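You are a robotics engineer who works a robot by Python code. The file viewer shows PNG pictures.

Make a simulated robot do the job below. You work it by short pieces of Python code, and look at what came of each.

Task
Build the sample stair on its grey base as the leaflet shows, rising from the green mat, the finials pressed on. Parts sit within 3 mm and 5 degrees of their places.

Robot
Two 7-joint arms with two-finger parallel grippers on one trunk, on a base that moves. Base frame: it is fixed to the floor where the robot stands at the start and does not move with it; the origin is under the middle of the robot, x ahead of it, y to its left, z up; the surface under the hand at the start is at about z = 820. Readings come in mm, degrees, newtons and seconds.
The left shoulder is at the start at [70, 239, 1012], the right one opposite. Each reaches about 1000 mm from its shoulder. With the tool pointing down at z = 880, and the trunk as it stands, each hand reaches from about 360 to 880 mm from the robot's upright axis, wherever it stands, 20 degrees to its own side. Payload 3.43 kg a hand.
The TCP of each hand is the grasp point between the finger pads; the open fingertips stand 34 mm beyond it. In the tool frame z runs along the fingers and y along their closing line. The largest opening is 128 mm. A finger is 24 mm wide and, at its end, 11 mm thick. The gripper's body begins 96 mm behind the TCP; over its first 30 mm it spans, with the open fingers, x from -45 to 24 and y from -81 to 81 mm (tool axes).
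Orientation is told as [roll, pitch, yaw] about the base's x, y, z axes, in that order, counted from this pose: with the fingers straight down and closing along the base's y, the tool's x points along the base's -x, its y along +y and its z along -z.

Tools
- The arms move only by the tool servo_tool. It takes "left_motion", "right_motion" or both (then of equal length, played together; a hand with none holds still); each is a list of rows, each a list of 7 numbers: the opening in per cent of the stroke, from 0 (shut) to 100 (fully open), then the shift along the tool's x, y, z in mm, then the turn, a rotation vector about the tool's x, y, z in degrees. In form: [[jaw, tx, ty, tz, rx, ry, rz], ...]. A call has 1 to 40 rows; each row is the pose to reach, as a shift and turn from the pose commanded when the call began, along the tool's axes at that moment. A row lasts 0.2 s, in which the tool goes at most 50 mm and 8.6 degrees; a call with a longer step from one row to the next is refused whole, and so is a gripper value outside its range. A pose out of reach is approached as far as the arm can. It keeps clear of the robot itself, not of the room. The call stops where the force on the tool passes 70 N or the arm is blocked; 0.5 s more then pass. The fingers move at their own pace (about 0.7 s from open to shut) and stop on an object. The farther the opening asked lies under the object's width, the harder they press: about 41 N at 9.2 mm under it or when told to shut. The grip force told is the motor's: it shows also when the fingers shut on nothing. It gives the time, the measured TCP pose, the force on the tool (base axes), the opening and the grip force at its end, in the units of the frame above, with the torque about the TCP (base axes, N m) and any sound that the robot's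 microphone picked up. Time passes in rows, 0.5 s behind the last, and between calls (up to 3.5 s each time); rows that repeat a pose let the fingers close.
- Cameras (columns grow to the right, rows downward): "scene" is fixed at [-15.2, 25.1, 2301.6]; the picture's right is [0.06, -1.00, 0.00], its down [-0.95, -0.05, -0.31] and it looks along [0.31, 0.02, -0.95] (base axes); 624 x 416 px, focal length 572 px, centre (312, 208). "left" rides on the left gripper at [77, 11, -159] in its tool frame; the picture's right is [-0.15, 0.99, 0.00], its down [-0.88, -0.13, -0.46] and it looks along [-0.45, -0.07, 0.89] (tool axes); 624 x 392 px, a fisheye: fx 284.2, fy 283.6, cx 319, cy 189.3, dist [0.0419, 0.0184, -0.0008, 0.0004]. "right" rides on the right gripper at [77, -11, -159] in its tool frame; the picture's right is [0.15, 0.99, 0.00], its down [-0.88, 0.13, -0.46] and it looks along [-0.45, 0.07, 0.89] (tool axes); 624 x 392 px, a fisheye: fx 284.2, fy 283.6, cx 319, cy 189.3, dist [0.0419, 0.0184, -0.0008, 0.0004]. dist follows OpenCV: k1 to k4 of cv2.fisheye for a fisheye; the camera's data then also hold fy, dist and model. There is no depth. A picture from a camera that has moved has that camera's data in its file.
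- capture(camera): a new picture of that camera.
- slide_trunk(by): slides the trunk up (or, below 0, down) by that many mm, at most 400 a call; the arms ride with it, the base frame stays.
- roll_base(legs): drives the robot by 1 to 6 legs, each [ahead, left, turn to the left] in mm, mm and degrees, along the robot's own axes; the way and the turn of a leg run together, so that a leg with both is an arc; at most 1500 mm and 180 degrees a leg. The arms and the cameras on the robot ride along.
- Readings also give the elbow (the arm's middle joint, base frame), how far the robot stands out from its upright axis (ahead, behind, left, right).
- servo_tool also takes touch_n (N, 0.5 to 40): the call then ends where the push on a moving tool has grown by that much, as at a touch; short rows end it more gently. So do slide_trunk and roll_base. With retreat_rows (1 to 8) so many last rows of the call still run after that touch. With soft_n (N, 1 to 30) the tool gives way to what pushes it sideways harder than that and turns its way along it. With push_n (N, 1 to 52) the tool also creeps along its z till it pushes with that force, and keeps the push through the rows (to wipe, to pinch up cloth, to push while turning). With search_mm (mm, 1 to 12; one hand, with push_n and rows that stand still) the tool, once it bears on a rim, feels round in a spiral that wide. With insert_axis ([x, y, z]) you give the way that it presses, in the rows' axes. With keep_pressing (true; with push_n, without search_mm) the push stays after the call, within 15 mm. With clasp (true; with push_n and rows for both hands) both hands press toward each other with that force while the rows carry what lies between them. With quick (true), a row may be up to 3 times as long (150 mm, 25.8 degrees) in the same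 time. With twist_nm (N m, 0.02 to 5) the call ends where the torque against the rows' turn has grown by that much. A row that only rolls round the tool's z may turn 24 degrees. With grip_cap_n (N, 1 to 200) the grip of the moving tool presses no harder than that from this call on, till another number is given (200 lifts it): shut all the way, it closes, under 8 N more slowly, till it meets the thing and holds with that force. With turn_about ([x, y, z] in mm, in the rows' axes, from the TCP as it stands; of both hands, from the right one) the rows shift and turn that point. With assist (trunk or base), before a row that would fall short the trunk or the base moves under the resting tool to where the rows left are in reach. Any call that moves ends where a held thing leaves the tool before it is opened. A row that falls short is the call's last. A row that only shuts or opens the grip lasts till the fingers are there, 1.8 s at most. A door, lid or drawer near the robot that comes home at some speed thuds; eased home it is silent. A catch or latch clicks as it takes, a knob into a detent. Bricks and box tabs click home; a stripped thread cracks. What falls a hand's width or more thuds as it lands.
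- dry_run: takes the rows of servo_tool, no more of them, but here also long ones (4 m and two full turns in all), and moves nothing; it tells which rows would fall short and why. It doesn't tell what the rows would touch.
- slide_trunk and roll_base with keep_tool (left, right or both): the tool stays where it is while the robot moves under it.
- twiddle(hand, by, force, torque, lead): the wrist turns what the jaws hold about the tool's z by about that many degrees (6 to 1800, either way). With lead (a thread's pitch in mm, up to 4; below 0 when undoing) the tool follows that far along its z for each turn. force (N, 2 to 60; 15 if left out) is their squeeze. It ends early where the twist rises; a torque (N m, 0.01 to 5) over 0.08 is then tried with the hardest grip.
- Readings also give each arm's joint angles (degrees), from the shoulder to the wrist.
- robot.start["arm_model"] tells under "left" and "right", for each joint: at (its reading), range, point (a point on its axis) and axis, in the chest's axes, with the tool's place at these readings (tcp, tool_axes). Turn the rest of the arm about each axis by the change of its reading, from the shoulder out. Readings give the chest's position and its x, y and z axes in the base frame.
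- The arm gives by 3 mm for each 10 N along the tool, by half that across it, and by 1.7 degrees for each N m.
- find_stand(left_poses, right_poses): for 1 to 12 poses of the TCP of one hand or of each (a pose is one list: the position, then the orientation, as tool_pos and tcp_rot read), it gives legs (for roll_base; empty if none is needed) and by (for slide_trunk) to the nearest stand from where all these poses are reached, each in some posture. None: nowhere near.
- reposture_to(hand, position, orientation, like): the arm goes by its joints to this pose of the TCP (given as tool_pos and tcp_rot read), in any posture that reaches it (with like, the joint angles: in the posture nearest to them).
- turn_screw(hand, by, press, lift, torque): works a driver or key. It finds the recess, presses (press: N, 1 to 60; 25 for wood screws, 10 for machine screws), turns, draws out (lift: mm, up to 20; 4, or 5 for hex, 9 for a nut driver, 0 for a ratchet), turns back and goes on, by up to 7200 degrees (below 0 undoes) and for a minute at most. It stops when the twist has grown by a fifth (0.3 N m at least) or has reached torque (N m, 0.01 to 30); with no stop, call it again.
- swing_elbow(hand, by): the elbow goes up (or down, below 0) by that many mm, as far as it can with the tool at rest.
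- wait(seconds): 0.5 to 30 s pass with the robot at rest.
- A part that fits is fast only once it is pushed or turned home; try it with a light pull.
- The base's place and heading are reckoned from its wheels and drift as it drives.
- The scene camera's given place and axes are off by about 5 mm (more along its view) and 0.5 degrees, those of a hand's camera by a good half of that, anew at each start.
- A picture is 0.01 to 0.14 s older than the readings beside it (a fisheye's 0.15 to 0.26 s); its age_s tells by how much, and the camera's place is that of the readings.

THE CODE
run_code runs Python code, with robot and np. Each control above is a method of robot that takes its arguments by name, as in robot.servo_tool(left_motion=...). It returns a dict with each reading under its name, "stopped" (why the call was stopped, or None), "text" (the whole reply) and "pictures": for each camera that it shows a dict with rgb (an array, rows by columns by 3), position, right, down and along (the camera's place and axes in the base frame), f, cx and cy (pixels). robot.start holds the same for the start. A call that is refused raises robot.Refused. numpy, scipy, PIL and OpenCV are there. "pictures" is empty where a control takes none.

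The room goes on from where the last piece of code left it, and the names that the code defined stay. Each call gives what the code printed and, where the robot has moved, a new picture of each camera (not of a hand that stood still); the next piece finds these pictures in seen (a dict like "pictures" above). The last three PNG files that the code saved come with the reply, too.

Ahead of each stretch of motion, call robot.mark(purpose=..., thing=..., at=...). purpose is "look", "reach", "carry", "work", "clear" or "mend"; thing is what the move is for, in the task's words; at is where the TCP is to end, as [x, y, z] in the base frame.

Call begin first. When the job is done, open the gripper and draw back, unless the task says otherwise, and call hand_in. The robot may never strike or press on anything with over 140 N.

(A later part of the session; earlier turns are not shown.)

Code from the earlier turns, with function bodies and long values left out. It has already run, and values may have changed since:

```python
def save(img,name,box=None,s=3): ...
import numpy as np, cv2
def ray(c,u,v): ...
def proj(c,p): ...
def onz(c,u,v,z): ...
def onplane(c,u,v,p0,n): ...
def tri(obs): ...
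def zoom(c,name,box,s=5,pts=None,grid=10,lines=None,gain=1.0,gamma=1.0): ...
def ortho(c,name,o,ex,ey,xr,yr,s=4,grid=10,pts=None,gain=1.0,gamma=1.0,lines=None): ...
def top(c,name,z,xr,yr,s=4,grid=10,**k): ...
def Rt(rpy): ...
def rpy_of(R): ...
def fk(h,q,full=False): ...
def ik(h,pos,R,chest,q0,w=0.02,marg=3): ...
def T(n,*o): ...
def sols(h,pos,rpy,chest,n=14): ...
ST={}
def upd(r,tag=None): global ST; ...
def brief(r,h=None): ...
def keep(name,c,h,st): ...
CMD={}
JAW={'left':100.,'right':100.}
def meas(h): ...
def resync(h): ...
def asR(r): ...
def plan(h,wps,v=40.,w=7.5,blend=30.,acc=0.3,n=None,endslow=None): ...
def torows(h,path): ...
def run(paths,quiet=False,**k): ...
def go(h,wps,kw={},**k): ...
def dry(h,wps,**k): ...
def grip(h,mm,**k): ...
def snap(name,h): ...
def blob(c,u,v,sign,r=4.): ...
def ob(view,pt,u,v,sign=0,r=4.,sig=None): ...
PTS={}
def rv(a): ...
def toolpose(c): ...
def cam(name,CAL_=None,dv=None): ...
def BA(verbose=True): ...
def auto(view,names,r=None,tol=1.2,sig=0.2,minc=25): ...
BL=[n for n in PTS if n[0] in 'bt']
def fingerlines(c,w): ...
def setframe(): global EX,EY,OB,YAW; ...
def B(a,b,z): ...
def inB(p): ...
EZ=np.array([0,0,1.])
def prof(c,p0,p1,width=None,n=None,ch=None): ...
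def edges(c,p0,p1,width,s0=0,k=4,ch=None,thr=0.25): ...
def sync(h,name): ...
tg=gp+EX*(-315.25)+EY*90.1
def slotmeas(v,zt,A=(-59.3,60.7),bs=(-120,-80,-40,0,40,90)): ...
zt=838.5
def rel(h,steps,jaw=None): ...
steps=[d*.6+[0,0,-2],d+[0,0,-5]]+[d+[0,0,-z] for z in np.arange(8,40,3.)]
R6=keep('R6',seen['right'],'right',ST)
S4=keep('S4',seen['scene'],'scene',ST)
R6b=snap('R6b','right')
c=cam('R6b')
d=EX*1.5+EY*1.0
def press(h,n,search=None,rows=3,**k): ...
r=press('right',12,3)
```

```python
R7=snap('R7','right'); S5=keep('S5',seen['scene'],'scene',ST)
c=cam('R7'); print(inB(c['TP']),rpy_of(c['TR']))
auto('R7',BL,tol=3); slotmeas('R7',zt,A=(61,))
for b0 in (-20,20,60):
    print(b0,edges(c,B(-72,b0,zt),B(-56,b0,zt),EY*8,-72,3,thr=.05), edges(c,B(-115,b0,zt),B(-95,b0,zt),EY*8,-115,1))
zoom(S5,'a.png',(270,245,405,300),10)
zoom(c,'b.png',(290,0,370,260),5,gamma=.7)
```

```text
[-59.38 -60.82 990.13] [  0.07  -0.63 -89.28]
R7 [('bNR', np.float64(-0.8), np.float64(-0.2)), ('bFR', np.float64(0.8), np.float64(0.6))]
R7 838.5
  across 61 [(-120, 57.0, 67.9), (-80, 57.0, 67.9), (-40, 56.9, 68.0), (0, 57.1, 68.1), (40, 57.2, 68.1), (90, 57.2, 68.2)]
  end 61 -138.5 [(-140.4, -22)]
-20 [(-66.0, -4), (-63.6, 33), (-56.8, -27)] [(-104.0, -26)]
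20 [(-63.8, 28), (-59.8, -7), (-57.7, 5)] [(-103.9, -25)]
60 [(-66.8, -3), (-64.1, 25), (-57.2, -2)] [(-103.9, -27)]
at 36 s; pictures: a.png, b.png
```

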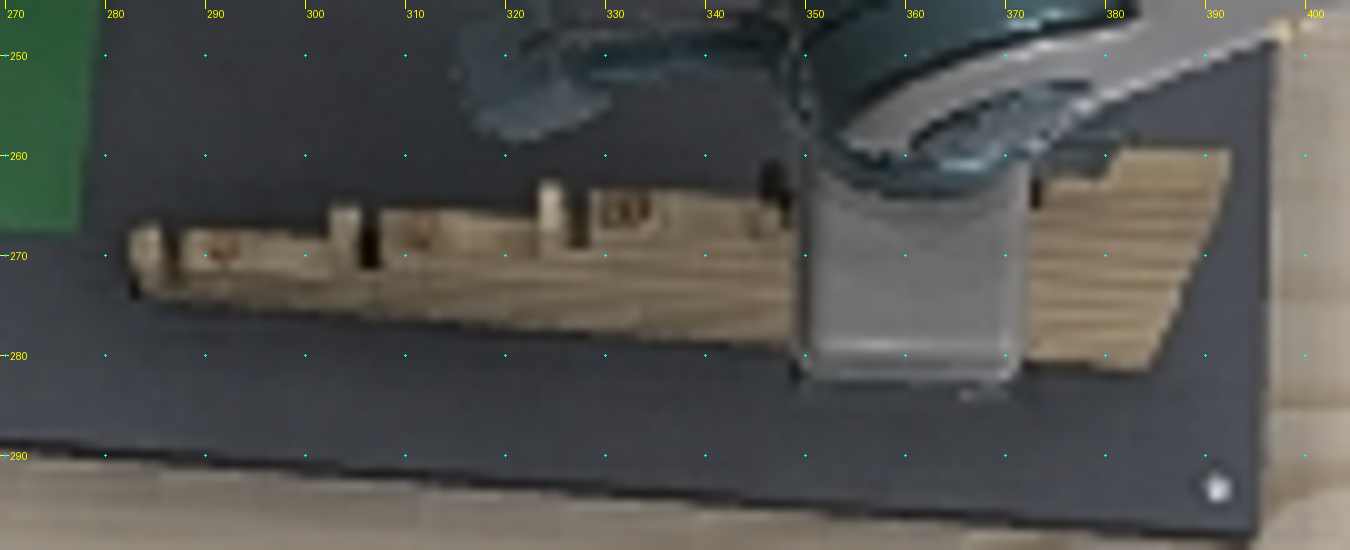

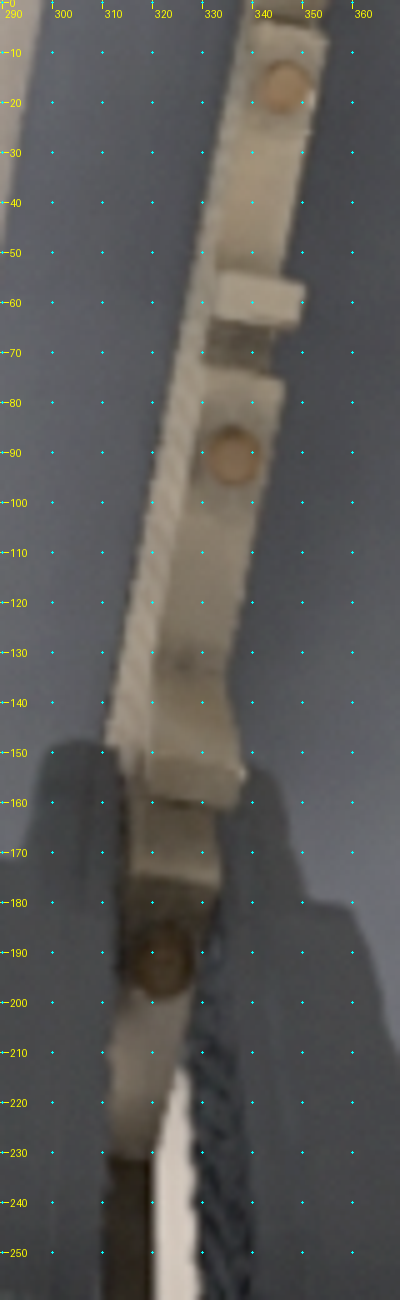

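```python
robot.mark(purpose='mend',thing='stringer with short pegs',at=list(tg))
r=run({'right':rel('right',[[0,0.2,1.0,0,0,-1.9],[0,0.4,1.9,0,0,-3.7]])}); print(inB(r['right_tool_pos']))
```

```text
right t 36.3 pos [282.7, -62.5, 990.1] rot [-0.1, -0.3, -90.9] F [0.1, 2.3, 3.3] M [-0.1, -0.03, -0.1] w 9.9 g 40.4 
   q [105.2, 23.7, -103.4, 134.3, -84.8, 75.4, 19.1] elb [350.1, -384.0, 1308.2] stopped None
   TEXT ["right joints allow a turn about the tool's z of: [150.0, -190.0]"]
[-58.73 -62.77 990.1 ]
at 36 s; pictures: scene
```

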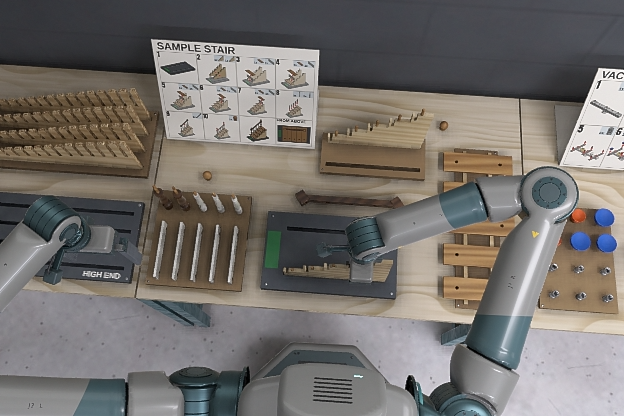

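```python
S6=keep('S6',seen['scene'],'scene',ST); R8=snap('R8','right')
for v in ['S4','S5','S6']:
    c=cam(v); a0=-64
    hi=[(z,edges(c,B(a0,-150,z),B(a0,-130,z),EZ*8,-150,1)[0][0]) for z in (860,900,940,980,1015)]
    print(v,hi,np.polyfit([h[0]-838.5 for h in hi],[h[1] for h in hi],1),'low',edges(c,B(-59,110,880),B(-59,130,880),EX*3,110,3))
c=cam('R8'); print(inB(c['TP']),rpy_of(c['TR'])); slotmeas('R8',zt,A=(61,))
zoom(S6,'a.png',(270,245,405,300),10)
```

```text
S4 [(860, -140.8), (900, -140.4), (940, -140.4), (980, -140.5), (1015, -149.5)] [  -0.04 -137.93] low [(114.4, 49), (118.0, -26), (121.5, -17)]
S5 [(860, -141.9), (900, -141.2), (940, -139.1), (980, -138.2), (1015, -149.5)] [  -0.03 -139.01] low [(111.9, 34), (115.2, -11), (119.8, -27)]
S6 [(860, -141.7), (900, -141.1), (940, -140.3), (980, -138.5), (1015, -149.5)] [  -0.03 -139.03] low [(112.2, 41), (119.3, -25)]
[-58.54 -62.35 990.29] [ -0.12  -0.26 -90.86]
R8 838.5
  across 61 [(-120, 57.1, 67.9), (-80, 57.1, 68.1), (-40, 57.3, 68.3), (0, 57.5, 68.5), (40, 57.8, 68.8), (90, 57.9, 68.9)]
  end 61 -138.5 [(-140.5, -25)]
at 36 s; pictures: a.png
```

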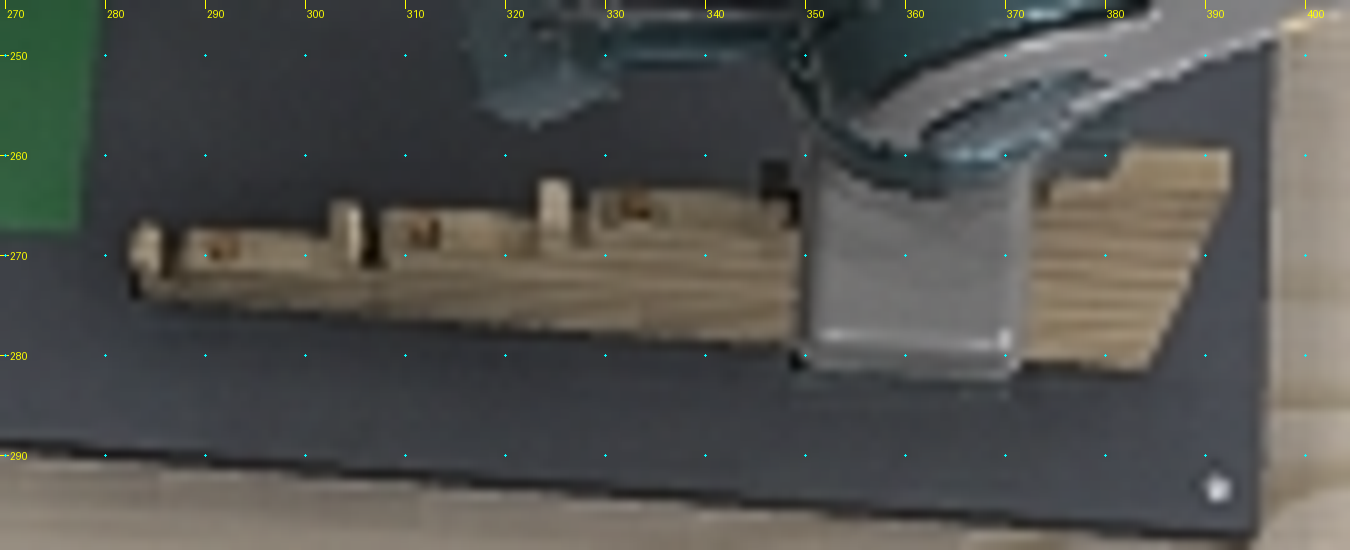

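```python
def S6v(db,dz,rx,da=0,rz=0): return list(EX*da+EY*db+EZ*dz)+list(EX*rx+EZ*rz)
steps=[S6v(-0.4,2.4,0.35,rz=-.2),S6v(0.3,3.0,0.7,rz=-.3),S6v(1.2,3.2,1.0,rz=-.3),S6v(1.9,3.2,1.0,rz=-.3)]
r=run({'right':rel('right',steps)}); print(inB(r['right_tool_pos']))
steps=[S6v(0,-z,0) for z in (1.5,3,4.5,6)]
r=run({'right':rel('right',steps)},touch_n=4); print(inB(r['right_tool_pos']))
```

```text
right t 37.5 pos [283.6, -61.5, 991.7] rot [-0.2, 0.7, -91.3] F [-0.3, -0.4, -1.6] M [-0.01, 0.02, 0.04] w 9.8 g 41.3 
   q [105.1, 24.2, -103.0, 134.7, -85.0, 74.9, 19.5] elb [347.5, -386.9, 1307.5] stopped None
   TEXT ["right joints allow a turn about the tool's z of: [150.0, -190.0]"]
[-57.86 -61.75 991.7 ]
right t 38.6 pos [283.7, -61.6, 991.2] rot [0.0, 0.7, -91.4] F [0.0, 0.4, -0.7] M [-0.14, 0.04, -0.01] w 9.8 g 40.8 
   q [105.0, 24.2, -103.0, 134.6, -85.0, 75.0, 19.5] elb [348.9, -386.6, 1304.4] stopped stopped in row 3 (right hand): the force on the tool changed by as much as was asked; the commanded pose now lies on the row's line, as far along as the tool got
   TEXT ["right joints allow a turn about the tool's z of: [150.0, -190.0]", "stopped in row 3 (right hand): the force on the tool changed by as much as was asked; the commanded pose now lies on the row's line, as far along as the tool got"]
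[-57.75 -61.84 991.2 ]
at 39 s; pictures: scene
```

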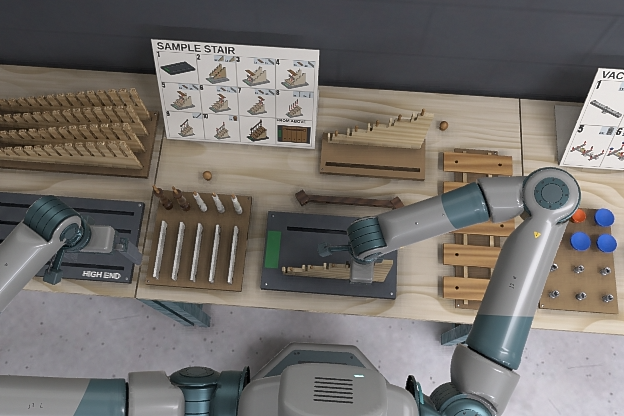

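```python
S7=keep('S7',seen['scene'],'scene',ST); R9=snap('R9','right')
for v in ['S4','S6','S7']:
    c=cam(v); a0=-64
    hi=[(z,edges(c,B(a0,-147,z),B(a0,-130,z),EZ*8,-147,1)[0][0]) for z in (850,870,890,910,930,950,970)]
    print(v,hi,np.polyfit([h[0]-838.5 for h in hi],[h[1] for h in hi],1)*[57.3,1],'low',edges(c,B(-59,110,880),B(-59,130,880),EX*3,110,3))
c=cam('R9'); print(inB(c['TP']),rpy_of(c['TR'])); slotmeas('R9',zt,A=(61,))
for b0 in (-20,20,60):
    print(b0,edges(c,B(-72,b0,zt),B(-56,b0,zt),EY*8,-72,3,thr=.05), edges(c,B(-115,b0,zt),B(-95,b0,zt),EY*8,-115,1))
zoom(S7,'a.png',(270,245,405,300),10)
zoom(c,'b.png',(290,0,370,260),5,gamma=.7)
L2=snap('L2','left'); zoom(L2,'c.png',(30,120,180,240),8)
```

```text
S4 [(850, -140.6), (870, -140.4), (890, -140.4), (910, -140.7), (930, -140.4), (950, -140.4), (970, -140.5)] [   0.03 -140.52] low [(114.4, 49), (118.0, -26), (121.5, -17)]
S6 [(850, -142.2), (870, -141.9), (890, -141.1), (910, -140.7), (930, -140.4), (950, -139.9), (970, -138.8)] [   1.52 -142.62] low [(112.2, 41), (119.3, -25)]
S7 [(850, -139.5), (870, -139.5), (890, -138.8), (910, -138.2), (930, -137.9), (950, -137.9), (970, -137.7)] [   0.97 -139.71] low [(113.8, 41), (117.5, -20), (122.5, -36)]
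[-58.04 -60.99 991.48] [ -0.07   0.74 -91.37]
R9 838.5
  across 61 [(-120, 58.0, 69.0), (-80, 57.9, 69.0), (-40, 58.0, 69.1), (0, 58.2, 69.2), (40, 58.3, 69.3), (90, 58.4, 69.3)]
  end 61 -138.5 [(-140.0, -20)]
-20 [(-64.6, -5), (-62.5, 33), (-57.3, -19)] [(-102.8, -24)]
20 [(-62.5, 35), (-59.6, -3), (-57.5, 5)] [(-102.8, -28)]
60 [(-64.6, -3), (-62.3, 31), (-59.4, -15)] [(-102.8, -25)]
at 39 s; pictures: a.png, b.png, c.png
```

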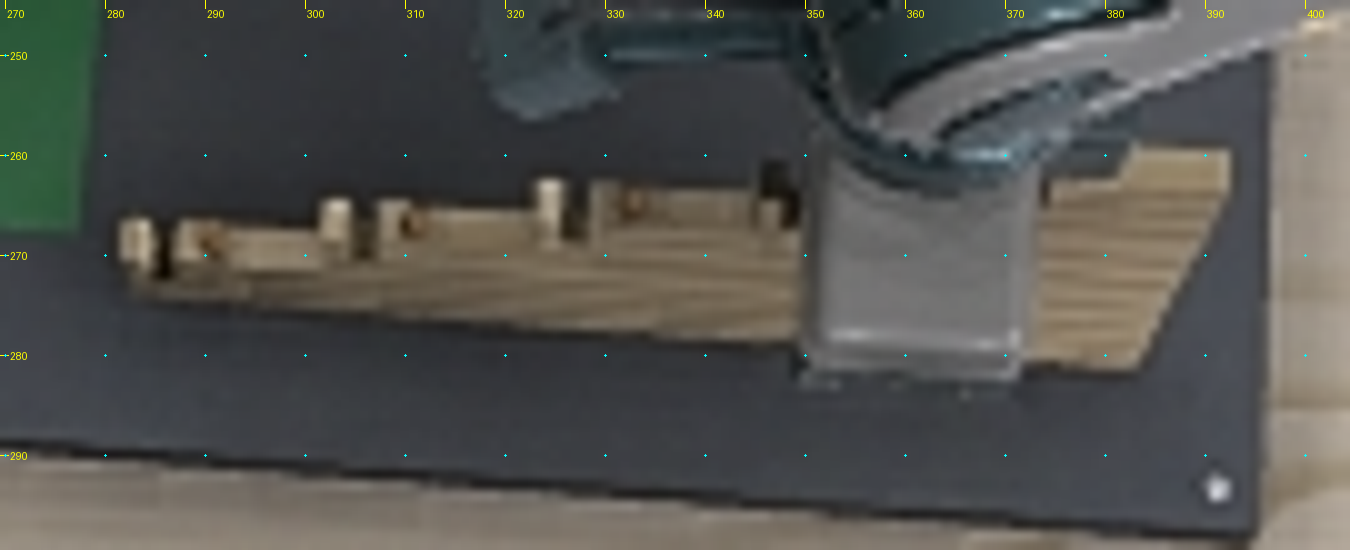

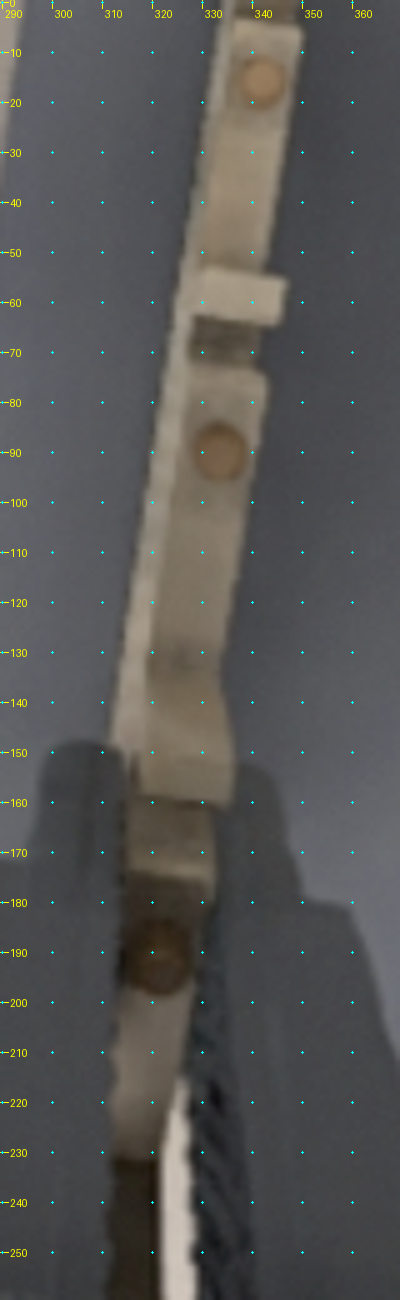

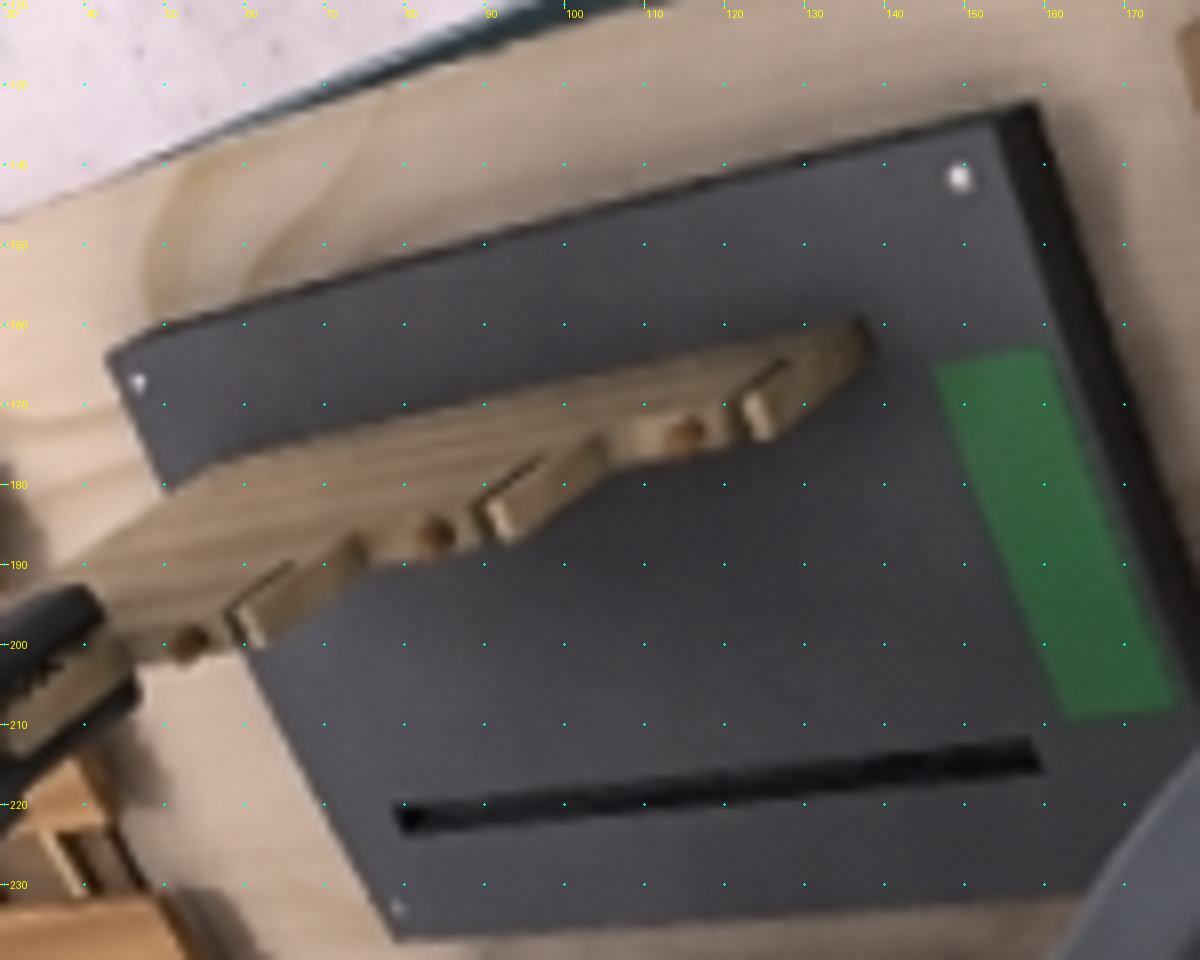

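```python
steps=[S6v(1.0,0.8,0),S6v(2.0,0.8,0),S6v(2.0,0.5,0)]+[S6v(2.0,-z,0) for z in (1,2.5,4,5.5)]+[S6v(1.2,-7.5,0.25),S6v(0.4,-9.5,0.5),S6v(-0.4,-11.5,0.75)]+[S6v(-0.6,-z,0.8) for z in (13.5,15.5,17.5,19.5,21.5)]
r=run({'right':rel('right',steps)},touch_n=6); print(inB(r['right_tool_pos']))
```

```text
right t 41.6 pos [282.2, -61.5, 981.2] rot [0.2, 1.5, -91.2] F [0.2, 0.1, -1.0] M [-0.03, 0.0, -0.02] w 9.8 g 41.2 
   q [103.6, 24.6, -103.6, 135.2, -87.5, 74.4, 20.2] elb [350.8, -387.6, 1298.0] stopped stopped in row 12 (right hand): the force on the tool changed by as much as was asked; the commanded pose now lies on the row's line, as far along as the tool got
   TEXT ["right joints allow a turn about the tool's z of: [150.0, -190.0]", "stopped in row 12 (right hand): the force on the tool changed by as much as was asked; the commanded pose now lies on the row's line, as far along as the tool got"]
[-59.26 -61.78 981.2 ]
at 42 s; pictures: scene, right
```

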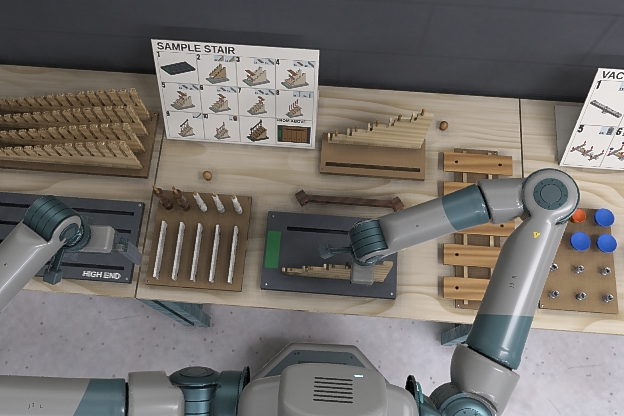

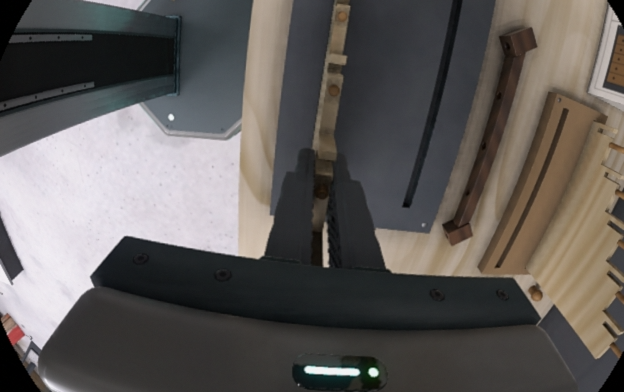

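```python
robot.mark(purpose='work',thing='stringer with short pegs',at=[282,-61,980])
r=run({'right':rel('right',[[0,0,-2],[0,0,-4],[0,0,-4]])}); print(inB(r['right_tool_pos']))
S8=snap('S8','scene')
c=cam('S8'); a0=-64
hi=[(z,edges(c,B(a0,-147,z),B(a0,-130,z),EZ*8,-147,1)[0][0]) for z in (850,870,890,910,930,950,970)]
print(hi,np.polyfit([h[0]-838.5 for h in hi],[h[1] for h in hi],1)*[57.3,1])
```

```text
right t 42.2 pos [282.0, -61.4, 981.2] rot [0.3, 1.5, -91.2] F [0.2, -2.8, 6.8] M [-0.1, 0.02, 0.0] w 9.8 g 40.8 
   q [103.6, 24.5, -103.6, 135.2, -87.6, 74.5, 20.2] elb [350.8, -387.6, 1298.0] stopped None
   TEXT ["right joints allow a turn about the tool's z of: [150.0, -190.0]"]
[-59.46 -61.68 981.2 ]
[(850, -138.7), (870, -137.9), (890, -138.1), (910, -138.2), (930, -138.4), (950, -138.9), (970, -138.1)] [  -0.05 -138.26]
at 42 s; pictures: scene
```

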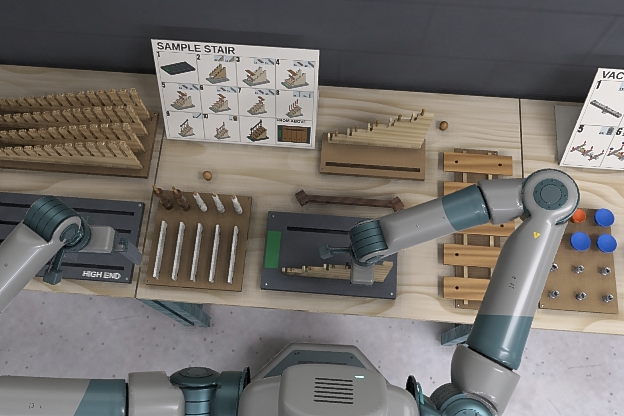

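```python
robot.mark(purpose='clear',thing='stringer with short pegs',at=[282,-61,1060])
p,R_=CMD['right']; CMD['right']=(p+[0,0,0],R_)
r=run({'right':rel('right',[[0,0,2.5]],jaw=36)},quiet=True); resync('right')
g2=B(326.3,-151.3,976)
robot.mark(purpose='reach',thing='stringer with long pegs',at=list(g2))
p=CMD['right'][0]
r=go('right',[(p+[0,0,75],[0,0,YAW-90]),(B(10,-61,1078),),(B(290,-149,1078),),(g2+[0,0,85],),(g2,)],v=40,blend=16,acc=0.25)
R10=keep('R10',robot.capture(camera='right')['pictures']['right'],'right',ST)
c=cam('R10'); print(inB(c['TP']),rpy_of(c['TR'])); auto('R10',BL,tol=2.5)
zoom(c,'a.png',(240,0,440,260),5,pts=list(PTS.values()),lines=fingerlines(c,36))
```

```text
right t 46.9 pos [664.0, -159.0, 973.9] rot [-0.2, 0.2, -91.3] F [-0.1, 0.3, -0.7] M [-0.03, 0.0, -0.02] w 35.6 g 0.1 
   q [94.6, 17.9, -100.9, 56.5, -80.8, 84.3, -51.0] elb [372.8, -340.8, 1242.9] stopped None
   TEXT ["right joints allow a turn about the tool's z of: [230.0, -120.0]"]
[ 325.29 -149.9   973.8 ] [ -0.2    0.27 -91.28]
R10 [('bNR', np.float64(1.3), np.float64(-0.3)), ('bFR', np.float64(1.1), np.float64(-0.4)), ('t4L', np.float64(0.6), np.float64(-1.0)), ('t3L', np.float64(0.7), np.float64(-0.9)), ('t2L', np.float64(1.0), np.float64(-0.8)), ('t1L', np.float64(1.1), np.float64(-0.7)), ('t1R', np.float64(1.0), np.float64(-0.9))]
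at 47 s; pictures: scene, right, a.png
```

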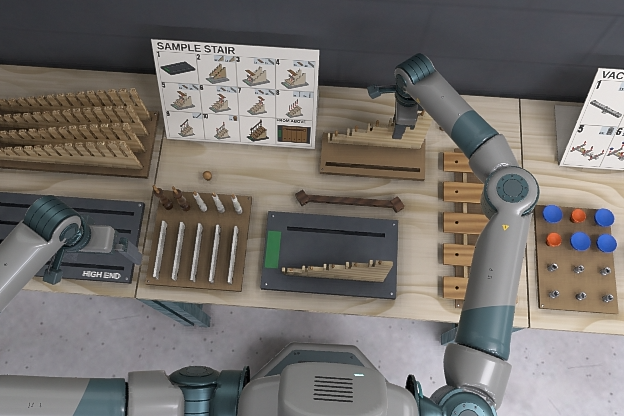

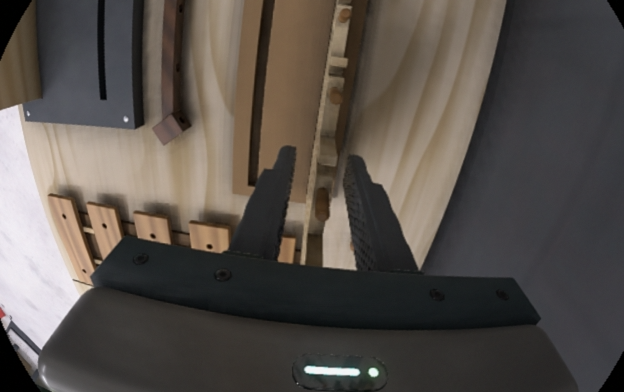

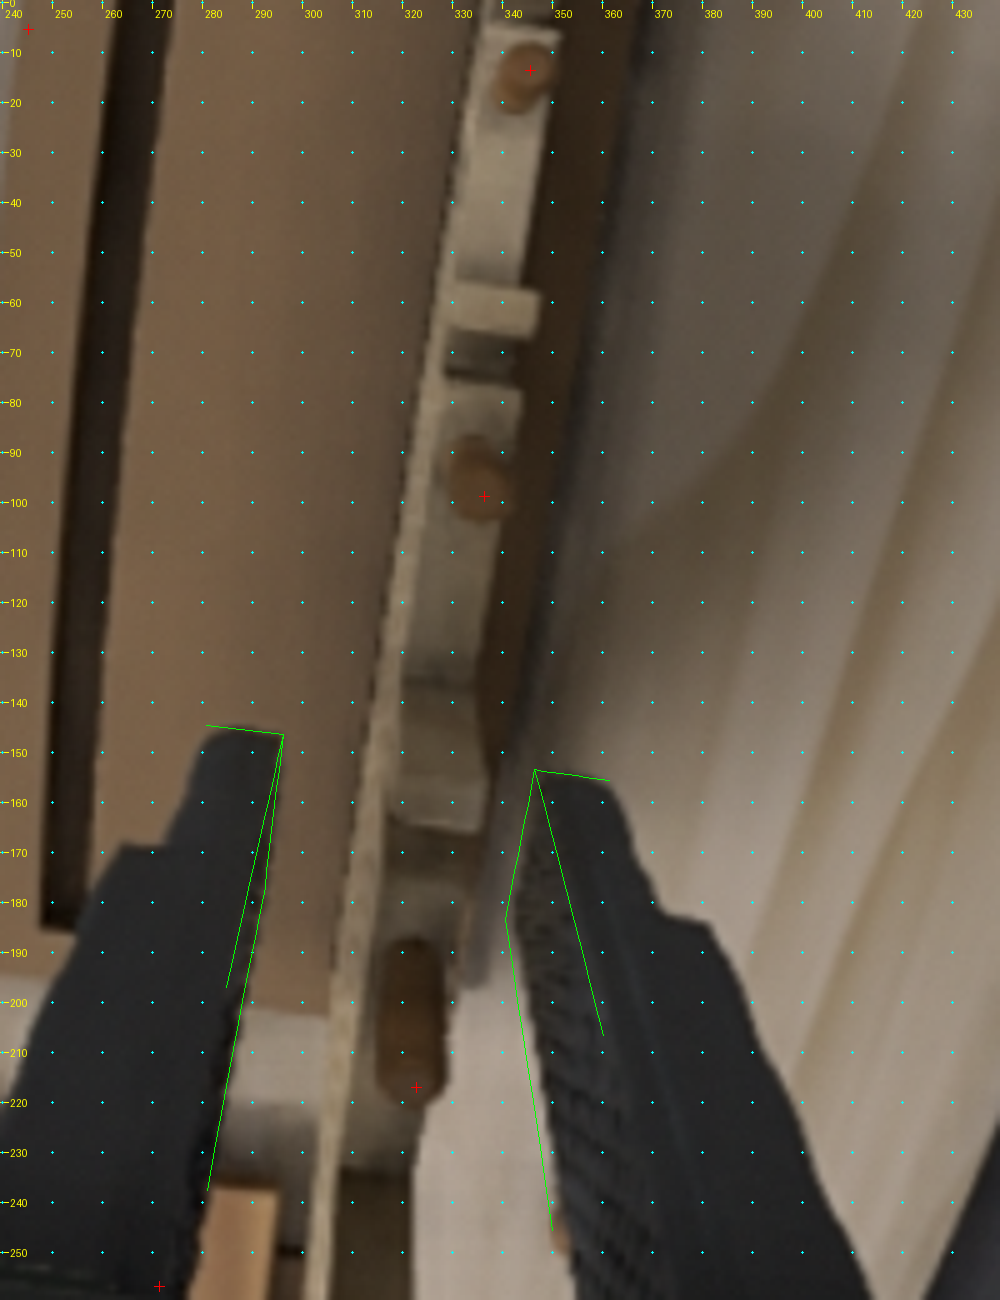

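```python
r=grip('right',0,quiet=True); brief(r,'right')
R11=snap('R11','right'); c=cam('R11'); print(inB(c['TP']),rpy_of(c['TR']))
sync('right','R11'); gp,gR=CMD['right']
tg=B(60.4,-59.9,998.5); tR=rv(EX*-1.0)@gR
robot.mark(purpose='carry',thing='stringer with long pegs',at=list(B(60.4,-60,979)))
path=plan('right',[(gp+[0,0,30],),(gp+[0,0,58]-EX*25,),(tg+[0,0,35]+EX*25,tR),(tg+[0,0,12],),(tg,)],v=34,blend=14,acc=0.17)
r=run({'right':path})
R12=snap('R12','right'); S9=snap('S9','scene')
c=cam('R12'); print(inB(c['TP']),rpy_of(c['TR']))
zoom(c,'a.png',(250,0,400,260),5,pts=list(PTS.values()),gamma=.7)
```

```text
right t 47.7 pos [664.5, -159.3, 974.0] rot [-0.2, 0.2, -91.4] F [0.5, -1.2, 0.5] M [-0.02, -0.08, -0.03] w 9.7 g 41.3 
   q [94.6, 17.9, -101.0, 56.5, -80.9, 84.2, -51.0] elb [372.8, -340.8, 1242.9] stopped None
[ 325.15 -150.15  973.46] [ -0.11   0.24 -91.4 ]
right t 51.2 pos [402.1, -65.4, 1000.8] rot [-0.3, -0.7, -91.4] F [1.1, -0.5, -2.4] M [-0.04, 0.0, -0.03] w 9.7 g 40.9 
   q [103.0, 25.0, -101.8, 114.3, -81.7, 80.3, -1.4] elb [351.1, -393.7, 1295.8] stopped None
   TEXT ["right joints allow a turn about the tool's z of: [190.0, -170.0]"]
[  61.23  -61.29 1000.13] [ -0.26  -0.68 -91.37]
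at 51 s; pictures: scene, right, a.png
```

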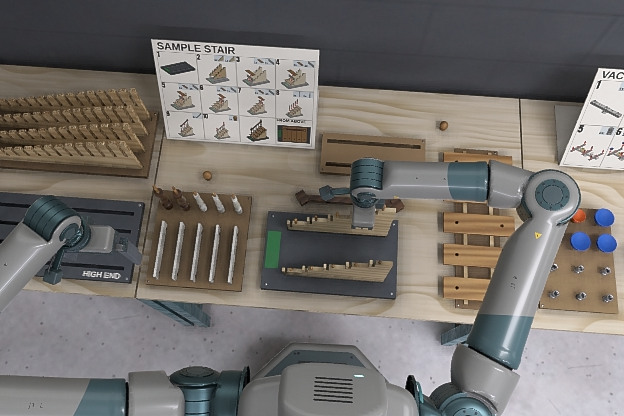

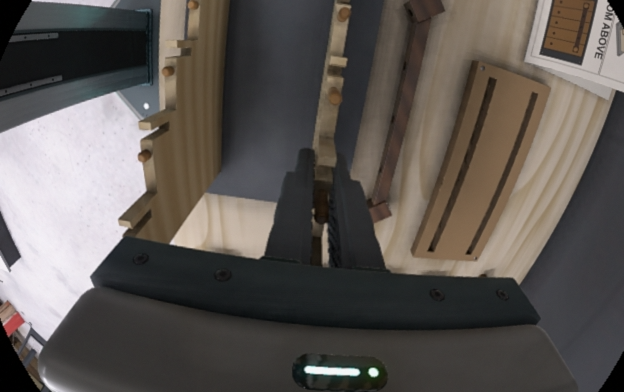

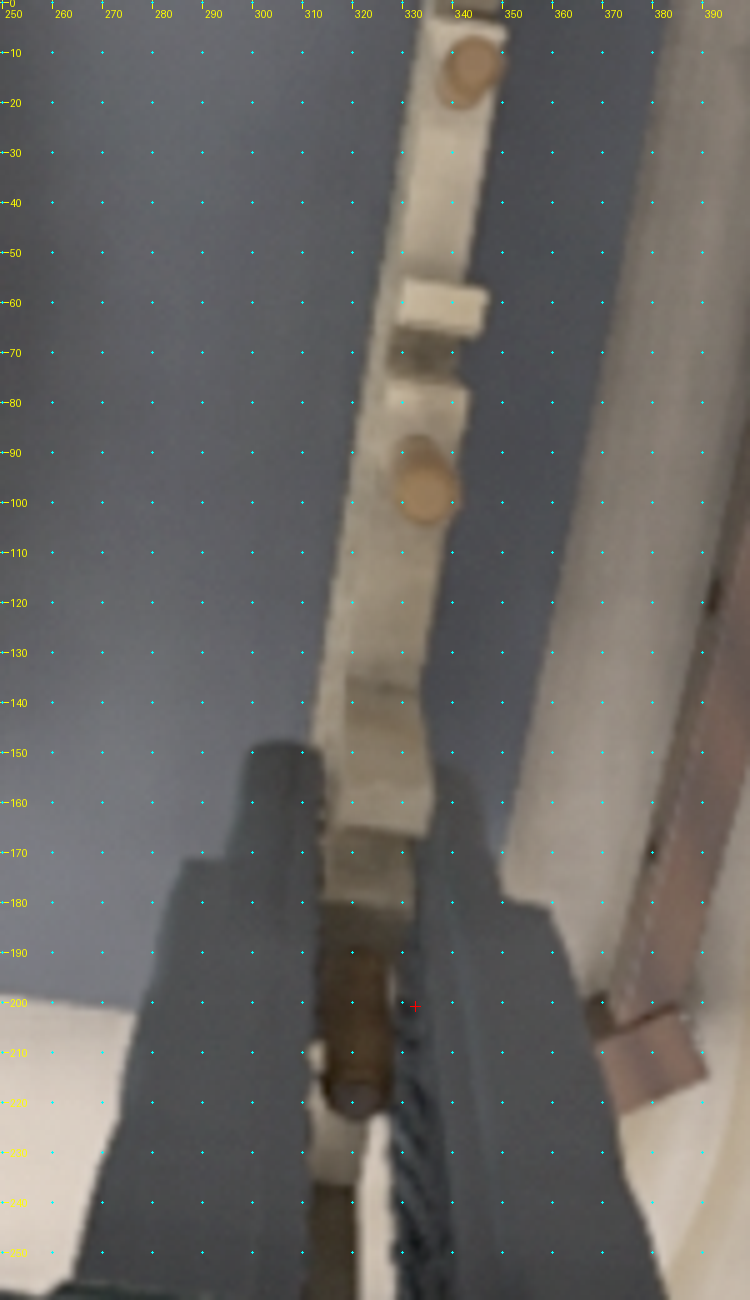

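```python
for v in ['S2','R1','R2','R3','R5','R12','L1']:
    c=cam(v); out=[]
    for b0 in (-140,-60,-20,20,60):
        uv=proj(c,B(106,b0,zt))
        if 3<uv[1]<250 or v=='S2': out.append((b0,edges(c,B(98,b0,zt),B(114,b0,zt),EY*10,98,1)))
    print(v,'far edge',out, 'end',edges(c,B(0,-185,zt),B(0,-165,zt),EX*10,-185,1))
c=cam('R12')
for b0 in (-40,-20,0,20,40,60):
    print(b0,edges(c,B(48,b0,zt),B(64,b0,zt),EY*8,48,3,thr=.05), edges(c,B(-62,b0,zt),B(-46,b0,zt),EY*8,-62,2))
print(inB(c['position']))
c=cam('S9'); a0=56
hi=[(z,edges(c,B(a0,-150,z),B(a0,-130,z),EZ*8,-150,1)[0][0]) for z in (855,870,890,910)]
print(hi,edges(c,B(61,110,880),B(61,130,880),EX*3,110,3))
zoom(c,'a.png',(275,195,405,250),10)
```

```text
S2 far edge [(-140, [(106.8, 12)]), (-60, [(106.7, 16)]), (-20, [(106.6, 20)]), (20, [(106.5, 12)]), (60, [(106.3, 13)])] end [(-173.0, -25)]
R1 far edge [(-140, [(105.8, -18)]), (-60, [(105.6, -15)]), (-20, [(105.4, -12)]), (20, [(105.3, -12)]), (60, [(105.3, -17)])] end [(-182.8, -17)]
R2 far edge [(-140, [(106.1, -21)]), (-60, [(105.7, -19)]), (-20, [(105.7, -16)])] end [(-173.7, -18)]
R3 far edge [(-140, [(106.0, -25)]), (-60, [(105.9, -25)])] end [(-173.9, -25)]
R5 far edge [(-140, [(106.2, 11)]), (-60, [(106.3, 11)]), (-20, [(106.2, 13)]), (20, [(106.3, 11)]), (60, [(106.3, 9)])] end [(-172.4, 0)]
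R12 far edge [(-140, [(101.4, 0)]), (-60, [(107.1, 14)]), (-20, [(107.1, 10)]), (20, [(107.1, 10)]), (60, [(107.0, 8)])] end [(-174.7, -21)]
L1 far edge [(-140, [(106.5, 15)]), (-60, [(106.4, 11)]), (-20, [(106.6, 10)]), (20, [(105.7, 10)]), (60, [(106.2, 10)])] end [(-173.6, -18)]
-40 [(56.7, 27), (58.9, -2), (62.5, -4)] [(-60.3, -5), (-53.3, -11)]
-20 [(56.5, 29), (61.0, 3), (62.1, 3)] [(-59.8, -6), (-53.3, -8)]
0 [(56.7, 30), (60.1, -13), (63.3, -3)] [(-59.5, -6), (-53.5, -10)]
20 [(56.6, 26), (59.7, 10), (63.2, -3)] [(-60.5, -6), (-53.3, -12)]
40 [(54.4, -3), (56.6, 24), (59.7, 18)] [(-60.4, -7), (-53.4, -10)]
60 [(54.4, -2), (56.7, 28), (63.1, -14)] [(-60.7, -7), (-53.6, -13)]
[  50.28   17.88 1155.4 ]
[(855, -141.8), (870, -142.2), (890, -141.2), (910, -141.4)] [(112.4, 21), (120.6, -25)]
at 51 s; pictures: a.png
```

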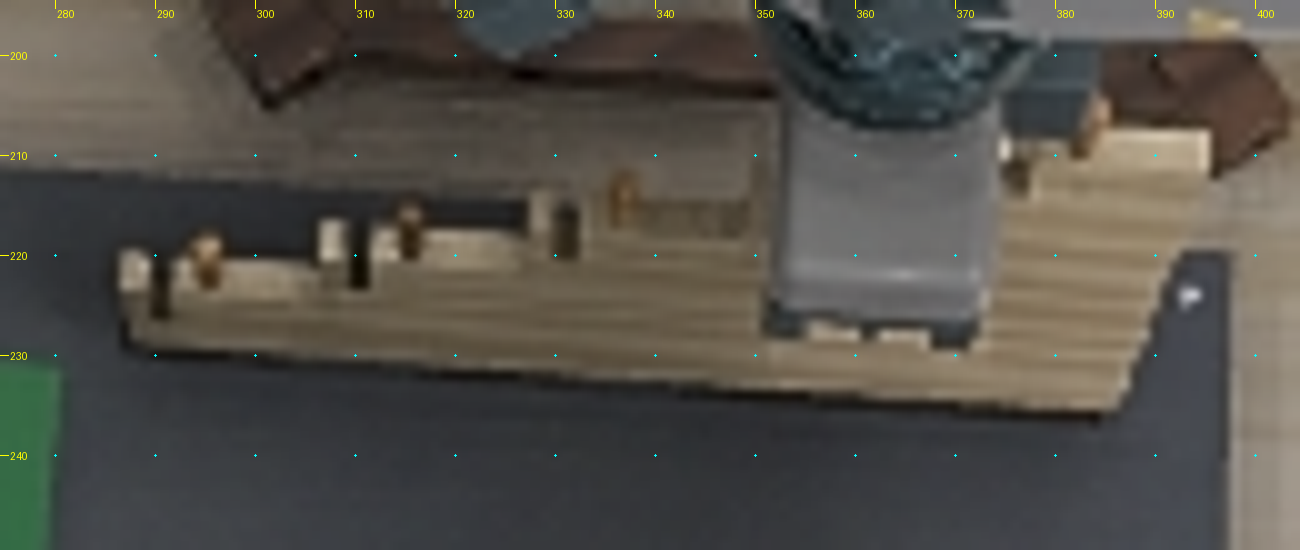

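```python
da=0.3
steps=[S6v(0,-z,0,da) for z in (3,5.5,7.5,9.5)]+[S6v(b,-9.5,0,da) for b in (1.6,3.2,4.6,4.8)]+[S6v(4.8,-z,0,da) for z in (11,13)]+[S6v(3.8,-15,.3,da),S6v(2.8,-17,.6,da),S6v(1.8,-19,.9,da)]+[S6v(1.5,-z,1.0,da) for z in (21,23,25,27)]
r=run({'right':rel('right',steps)},touch_n=5); print(inB(r['right_tool_pos']))
S10=snap('S10','scene')
c=cam('S10'); a0=56
hi=[(z,edges(c,B(a0,-150,z),B(a0,-130,z),EZ*8,-150,1)[0][0]) for z in (855,870,890,910)]
print(hi,edges(c,B(61,110,875),B(61,130,875),EX*3,110,3))
zoom(c,'a.png',(275,195,405,250),10)
```

```text
right t 55.1 pos [403.1, -62.8, 978.8] rot [-0.2, 0.2, -91.4] F [0.0, -0.1, -0.1] M [0.04, 0.08, 0.04] w 9.7 g 40.9 
   q [101.1, 25.2, -103.4, 114.6, -84.3, 77.8, -1.1] elb [353.8, -395.7, 1281.8] stopped stopped in row 17 (right hand): the force on the tool changed by as much as was asked; the commanded pose now lies on the row's line, as far along as the tool got
   TEXT ["right joints allow a turn about the tool's z of: [170.0, -170.0]", "stopped in row 17 (right hand): the force on the tool changed by as much as was asked; the commanded pose now lies on the row's line, as far along as the tool got"]
[ 61.64 -60.14 978.8 ]
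[(855, -137.8), (870, -138.3), (890, -138.4), (910, -137.9)] [(110.6, -27), (115.2, 39), (123.0, -33)]
at 55 s; pictures: scene, right, a.png
```

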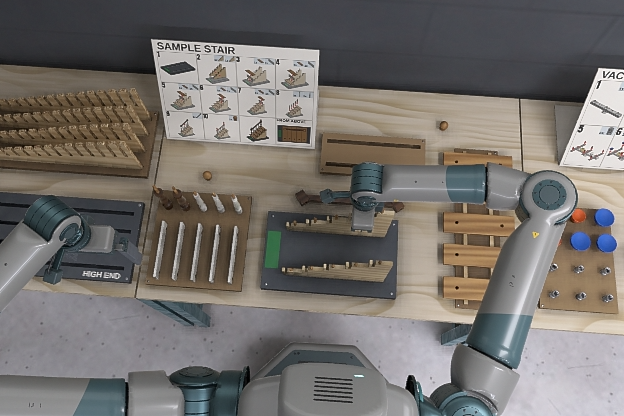

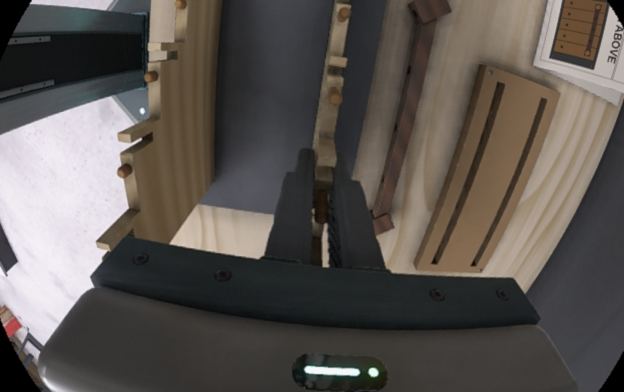

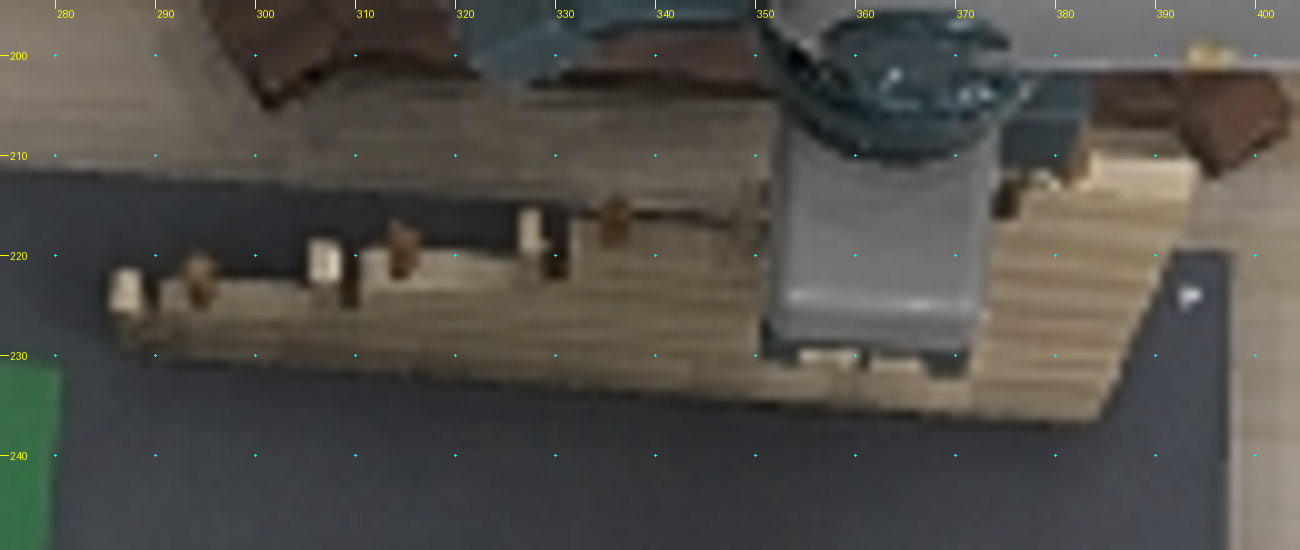

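```python
R13=keep('R13',seen['right'],'right',ST)
robot.mark(purpose='clear',thing='stringer with long pegs',at=[403,-63,1110])
r=run({'right':rel('right',[[0,0,0]],jaw=36)},quiet=True)
resync('left'); p=CMD['right'][0]
c1=(PTS['t1L']+PTS['t1R'])/2; print(c1,inB(c1))
for v,uv in [('L0',[(168,69.5),(189.8,155)]),('L1',[(186,134.5)]),('S2',[(229,283),(235.3,225.5)])]:
    print(v,[inB(onz(cam(v),*q,855)) for q in uv])
print(tri([(cam('L0'),168,69.5),(cam('L1'),186,134.3),(cam('S2'),229,283)]),tri([(cam('L0'),189.8,155),(cam('S2'),235.3,225.5),(cam('R1'),454.8,32)]))
wr=[(p+[0,0,105],),(p+[0,0,135]-EY*25,None,50),([c1[0]+20,c1[1]+70,1090],None,72),([c1[0],c1[1],925],[0,0,YAW-90],72)]
wl=[([326,252,1000],[0,0,YAW],30),([326,252,935],)]
pr=plan('right',wr,blend=20,acc=.25); pl=plan('left',wl,acc=.25,n=len(pr))
print(robot.dry_run(right_motion=torows('right',pr),left_motion=torows('left',pl))['text'])
```

```text
[ 268.8  -388.62  839.62] [ -64.71 -389.13  839.62]
L0 [array([-98.92, 254.37, 855.  ]), array([ 51.9 , 252.33, 855.  ])]
L1 [array([-95.9 , 253.07, 855.  ])]
S2 [array([-100.82,  254.76,  855.  ]), array([ 52.81, 256.7 , 855.  ])]
(array([250.29, 255.83, 856.57]), [array([-0.3,  0.1]), array([-0. , -1.3]), array([ 0. , -0.9])]) (array([400.36, 252.62, 859.29]), [array([0.3, 0.3]), array([0.3, 0.2]), array([ 0.4, -0.1])])
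every row is in reach
at 56 s; pictures: scene, right
```

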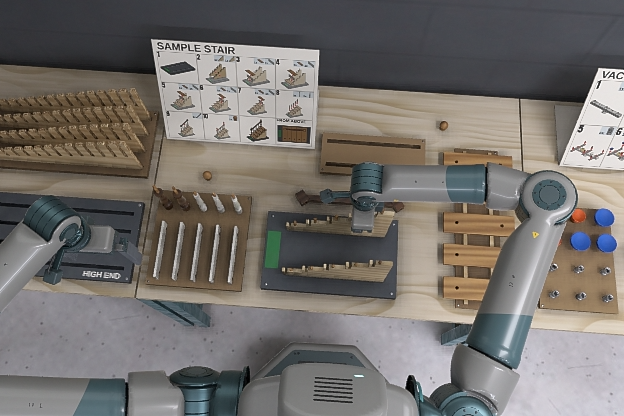

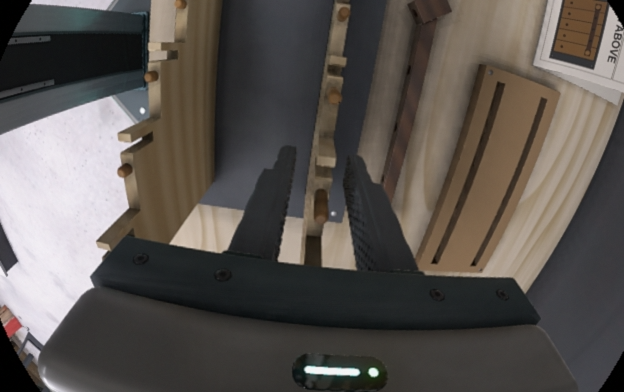

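```python
robot.mark(purpose='reach',thing='riser 1 and tread 1',at=[326,253,935])
r=run({'right':pr,'left':pl})
```

```text
right t 60.8 pos [270.0, -387.7, 925.1] rot [-0.1, 0.0, -91.2] F [0.0, -0.3, -0.4] M [0.01, 0.03, 0.02] w 71.7 g 0.1 
   q [95.2, 79.4, -106.3, 138.1, -97.8, 82.0, -29.8] elb [68.2, -654.3, 1214.7] stopped None
left t 60.8 pos [323.3, 251.1, 936.7] rot [0.3, -0.1, -1.5] F [-0.9, -0.4, 0.2] M [0.01, -0.01, -0.02] w 30.1 g 0.1 
   q [-53.1, 140.8, 32.4, 135.1, 89.1, -48.6, 80.3] elb [250.3, 497.6, 1399.7] stopped None
   TEXT ["left joints allow a turn about the tool's z of: [250.0, -90.0]", "right joints allow a turn about the tool's z of: [200.0, -140.0]"]
at 61 s; pictures: scene, right, left
```

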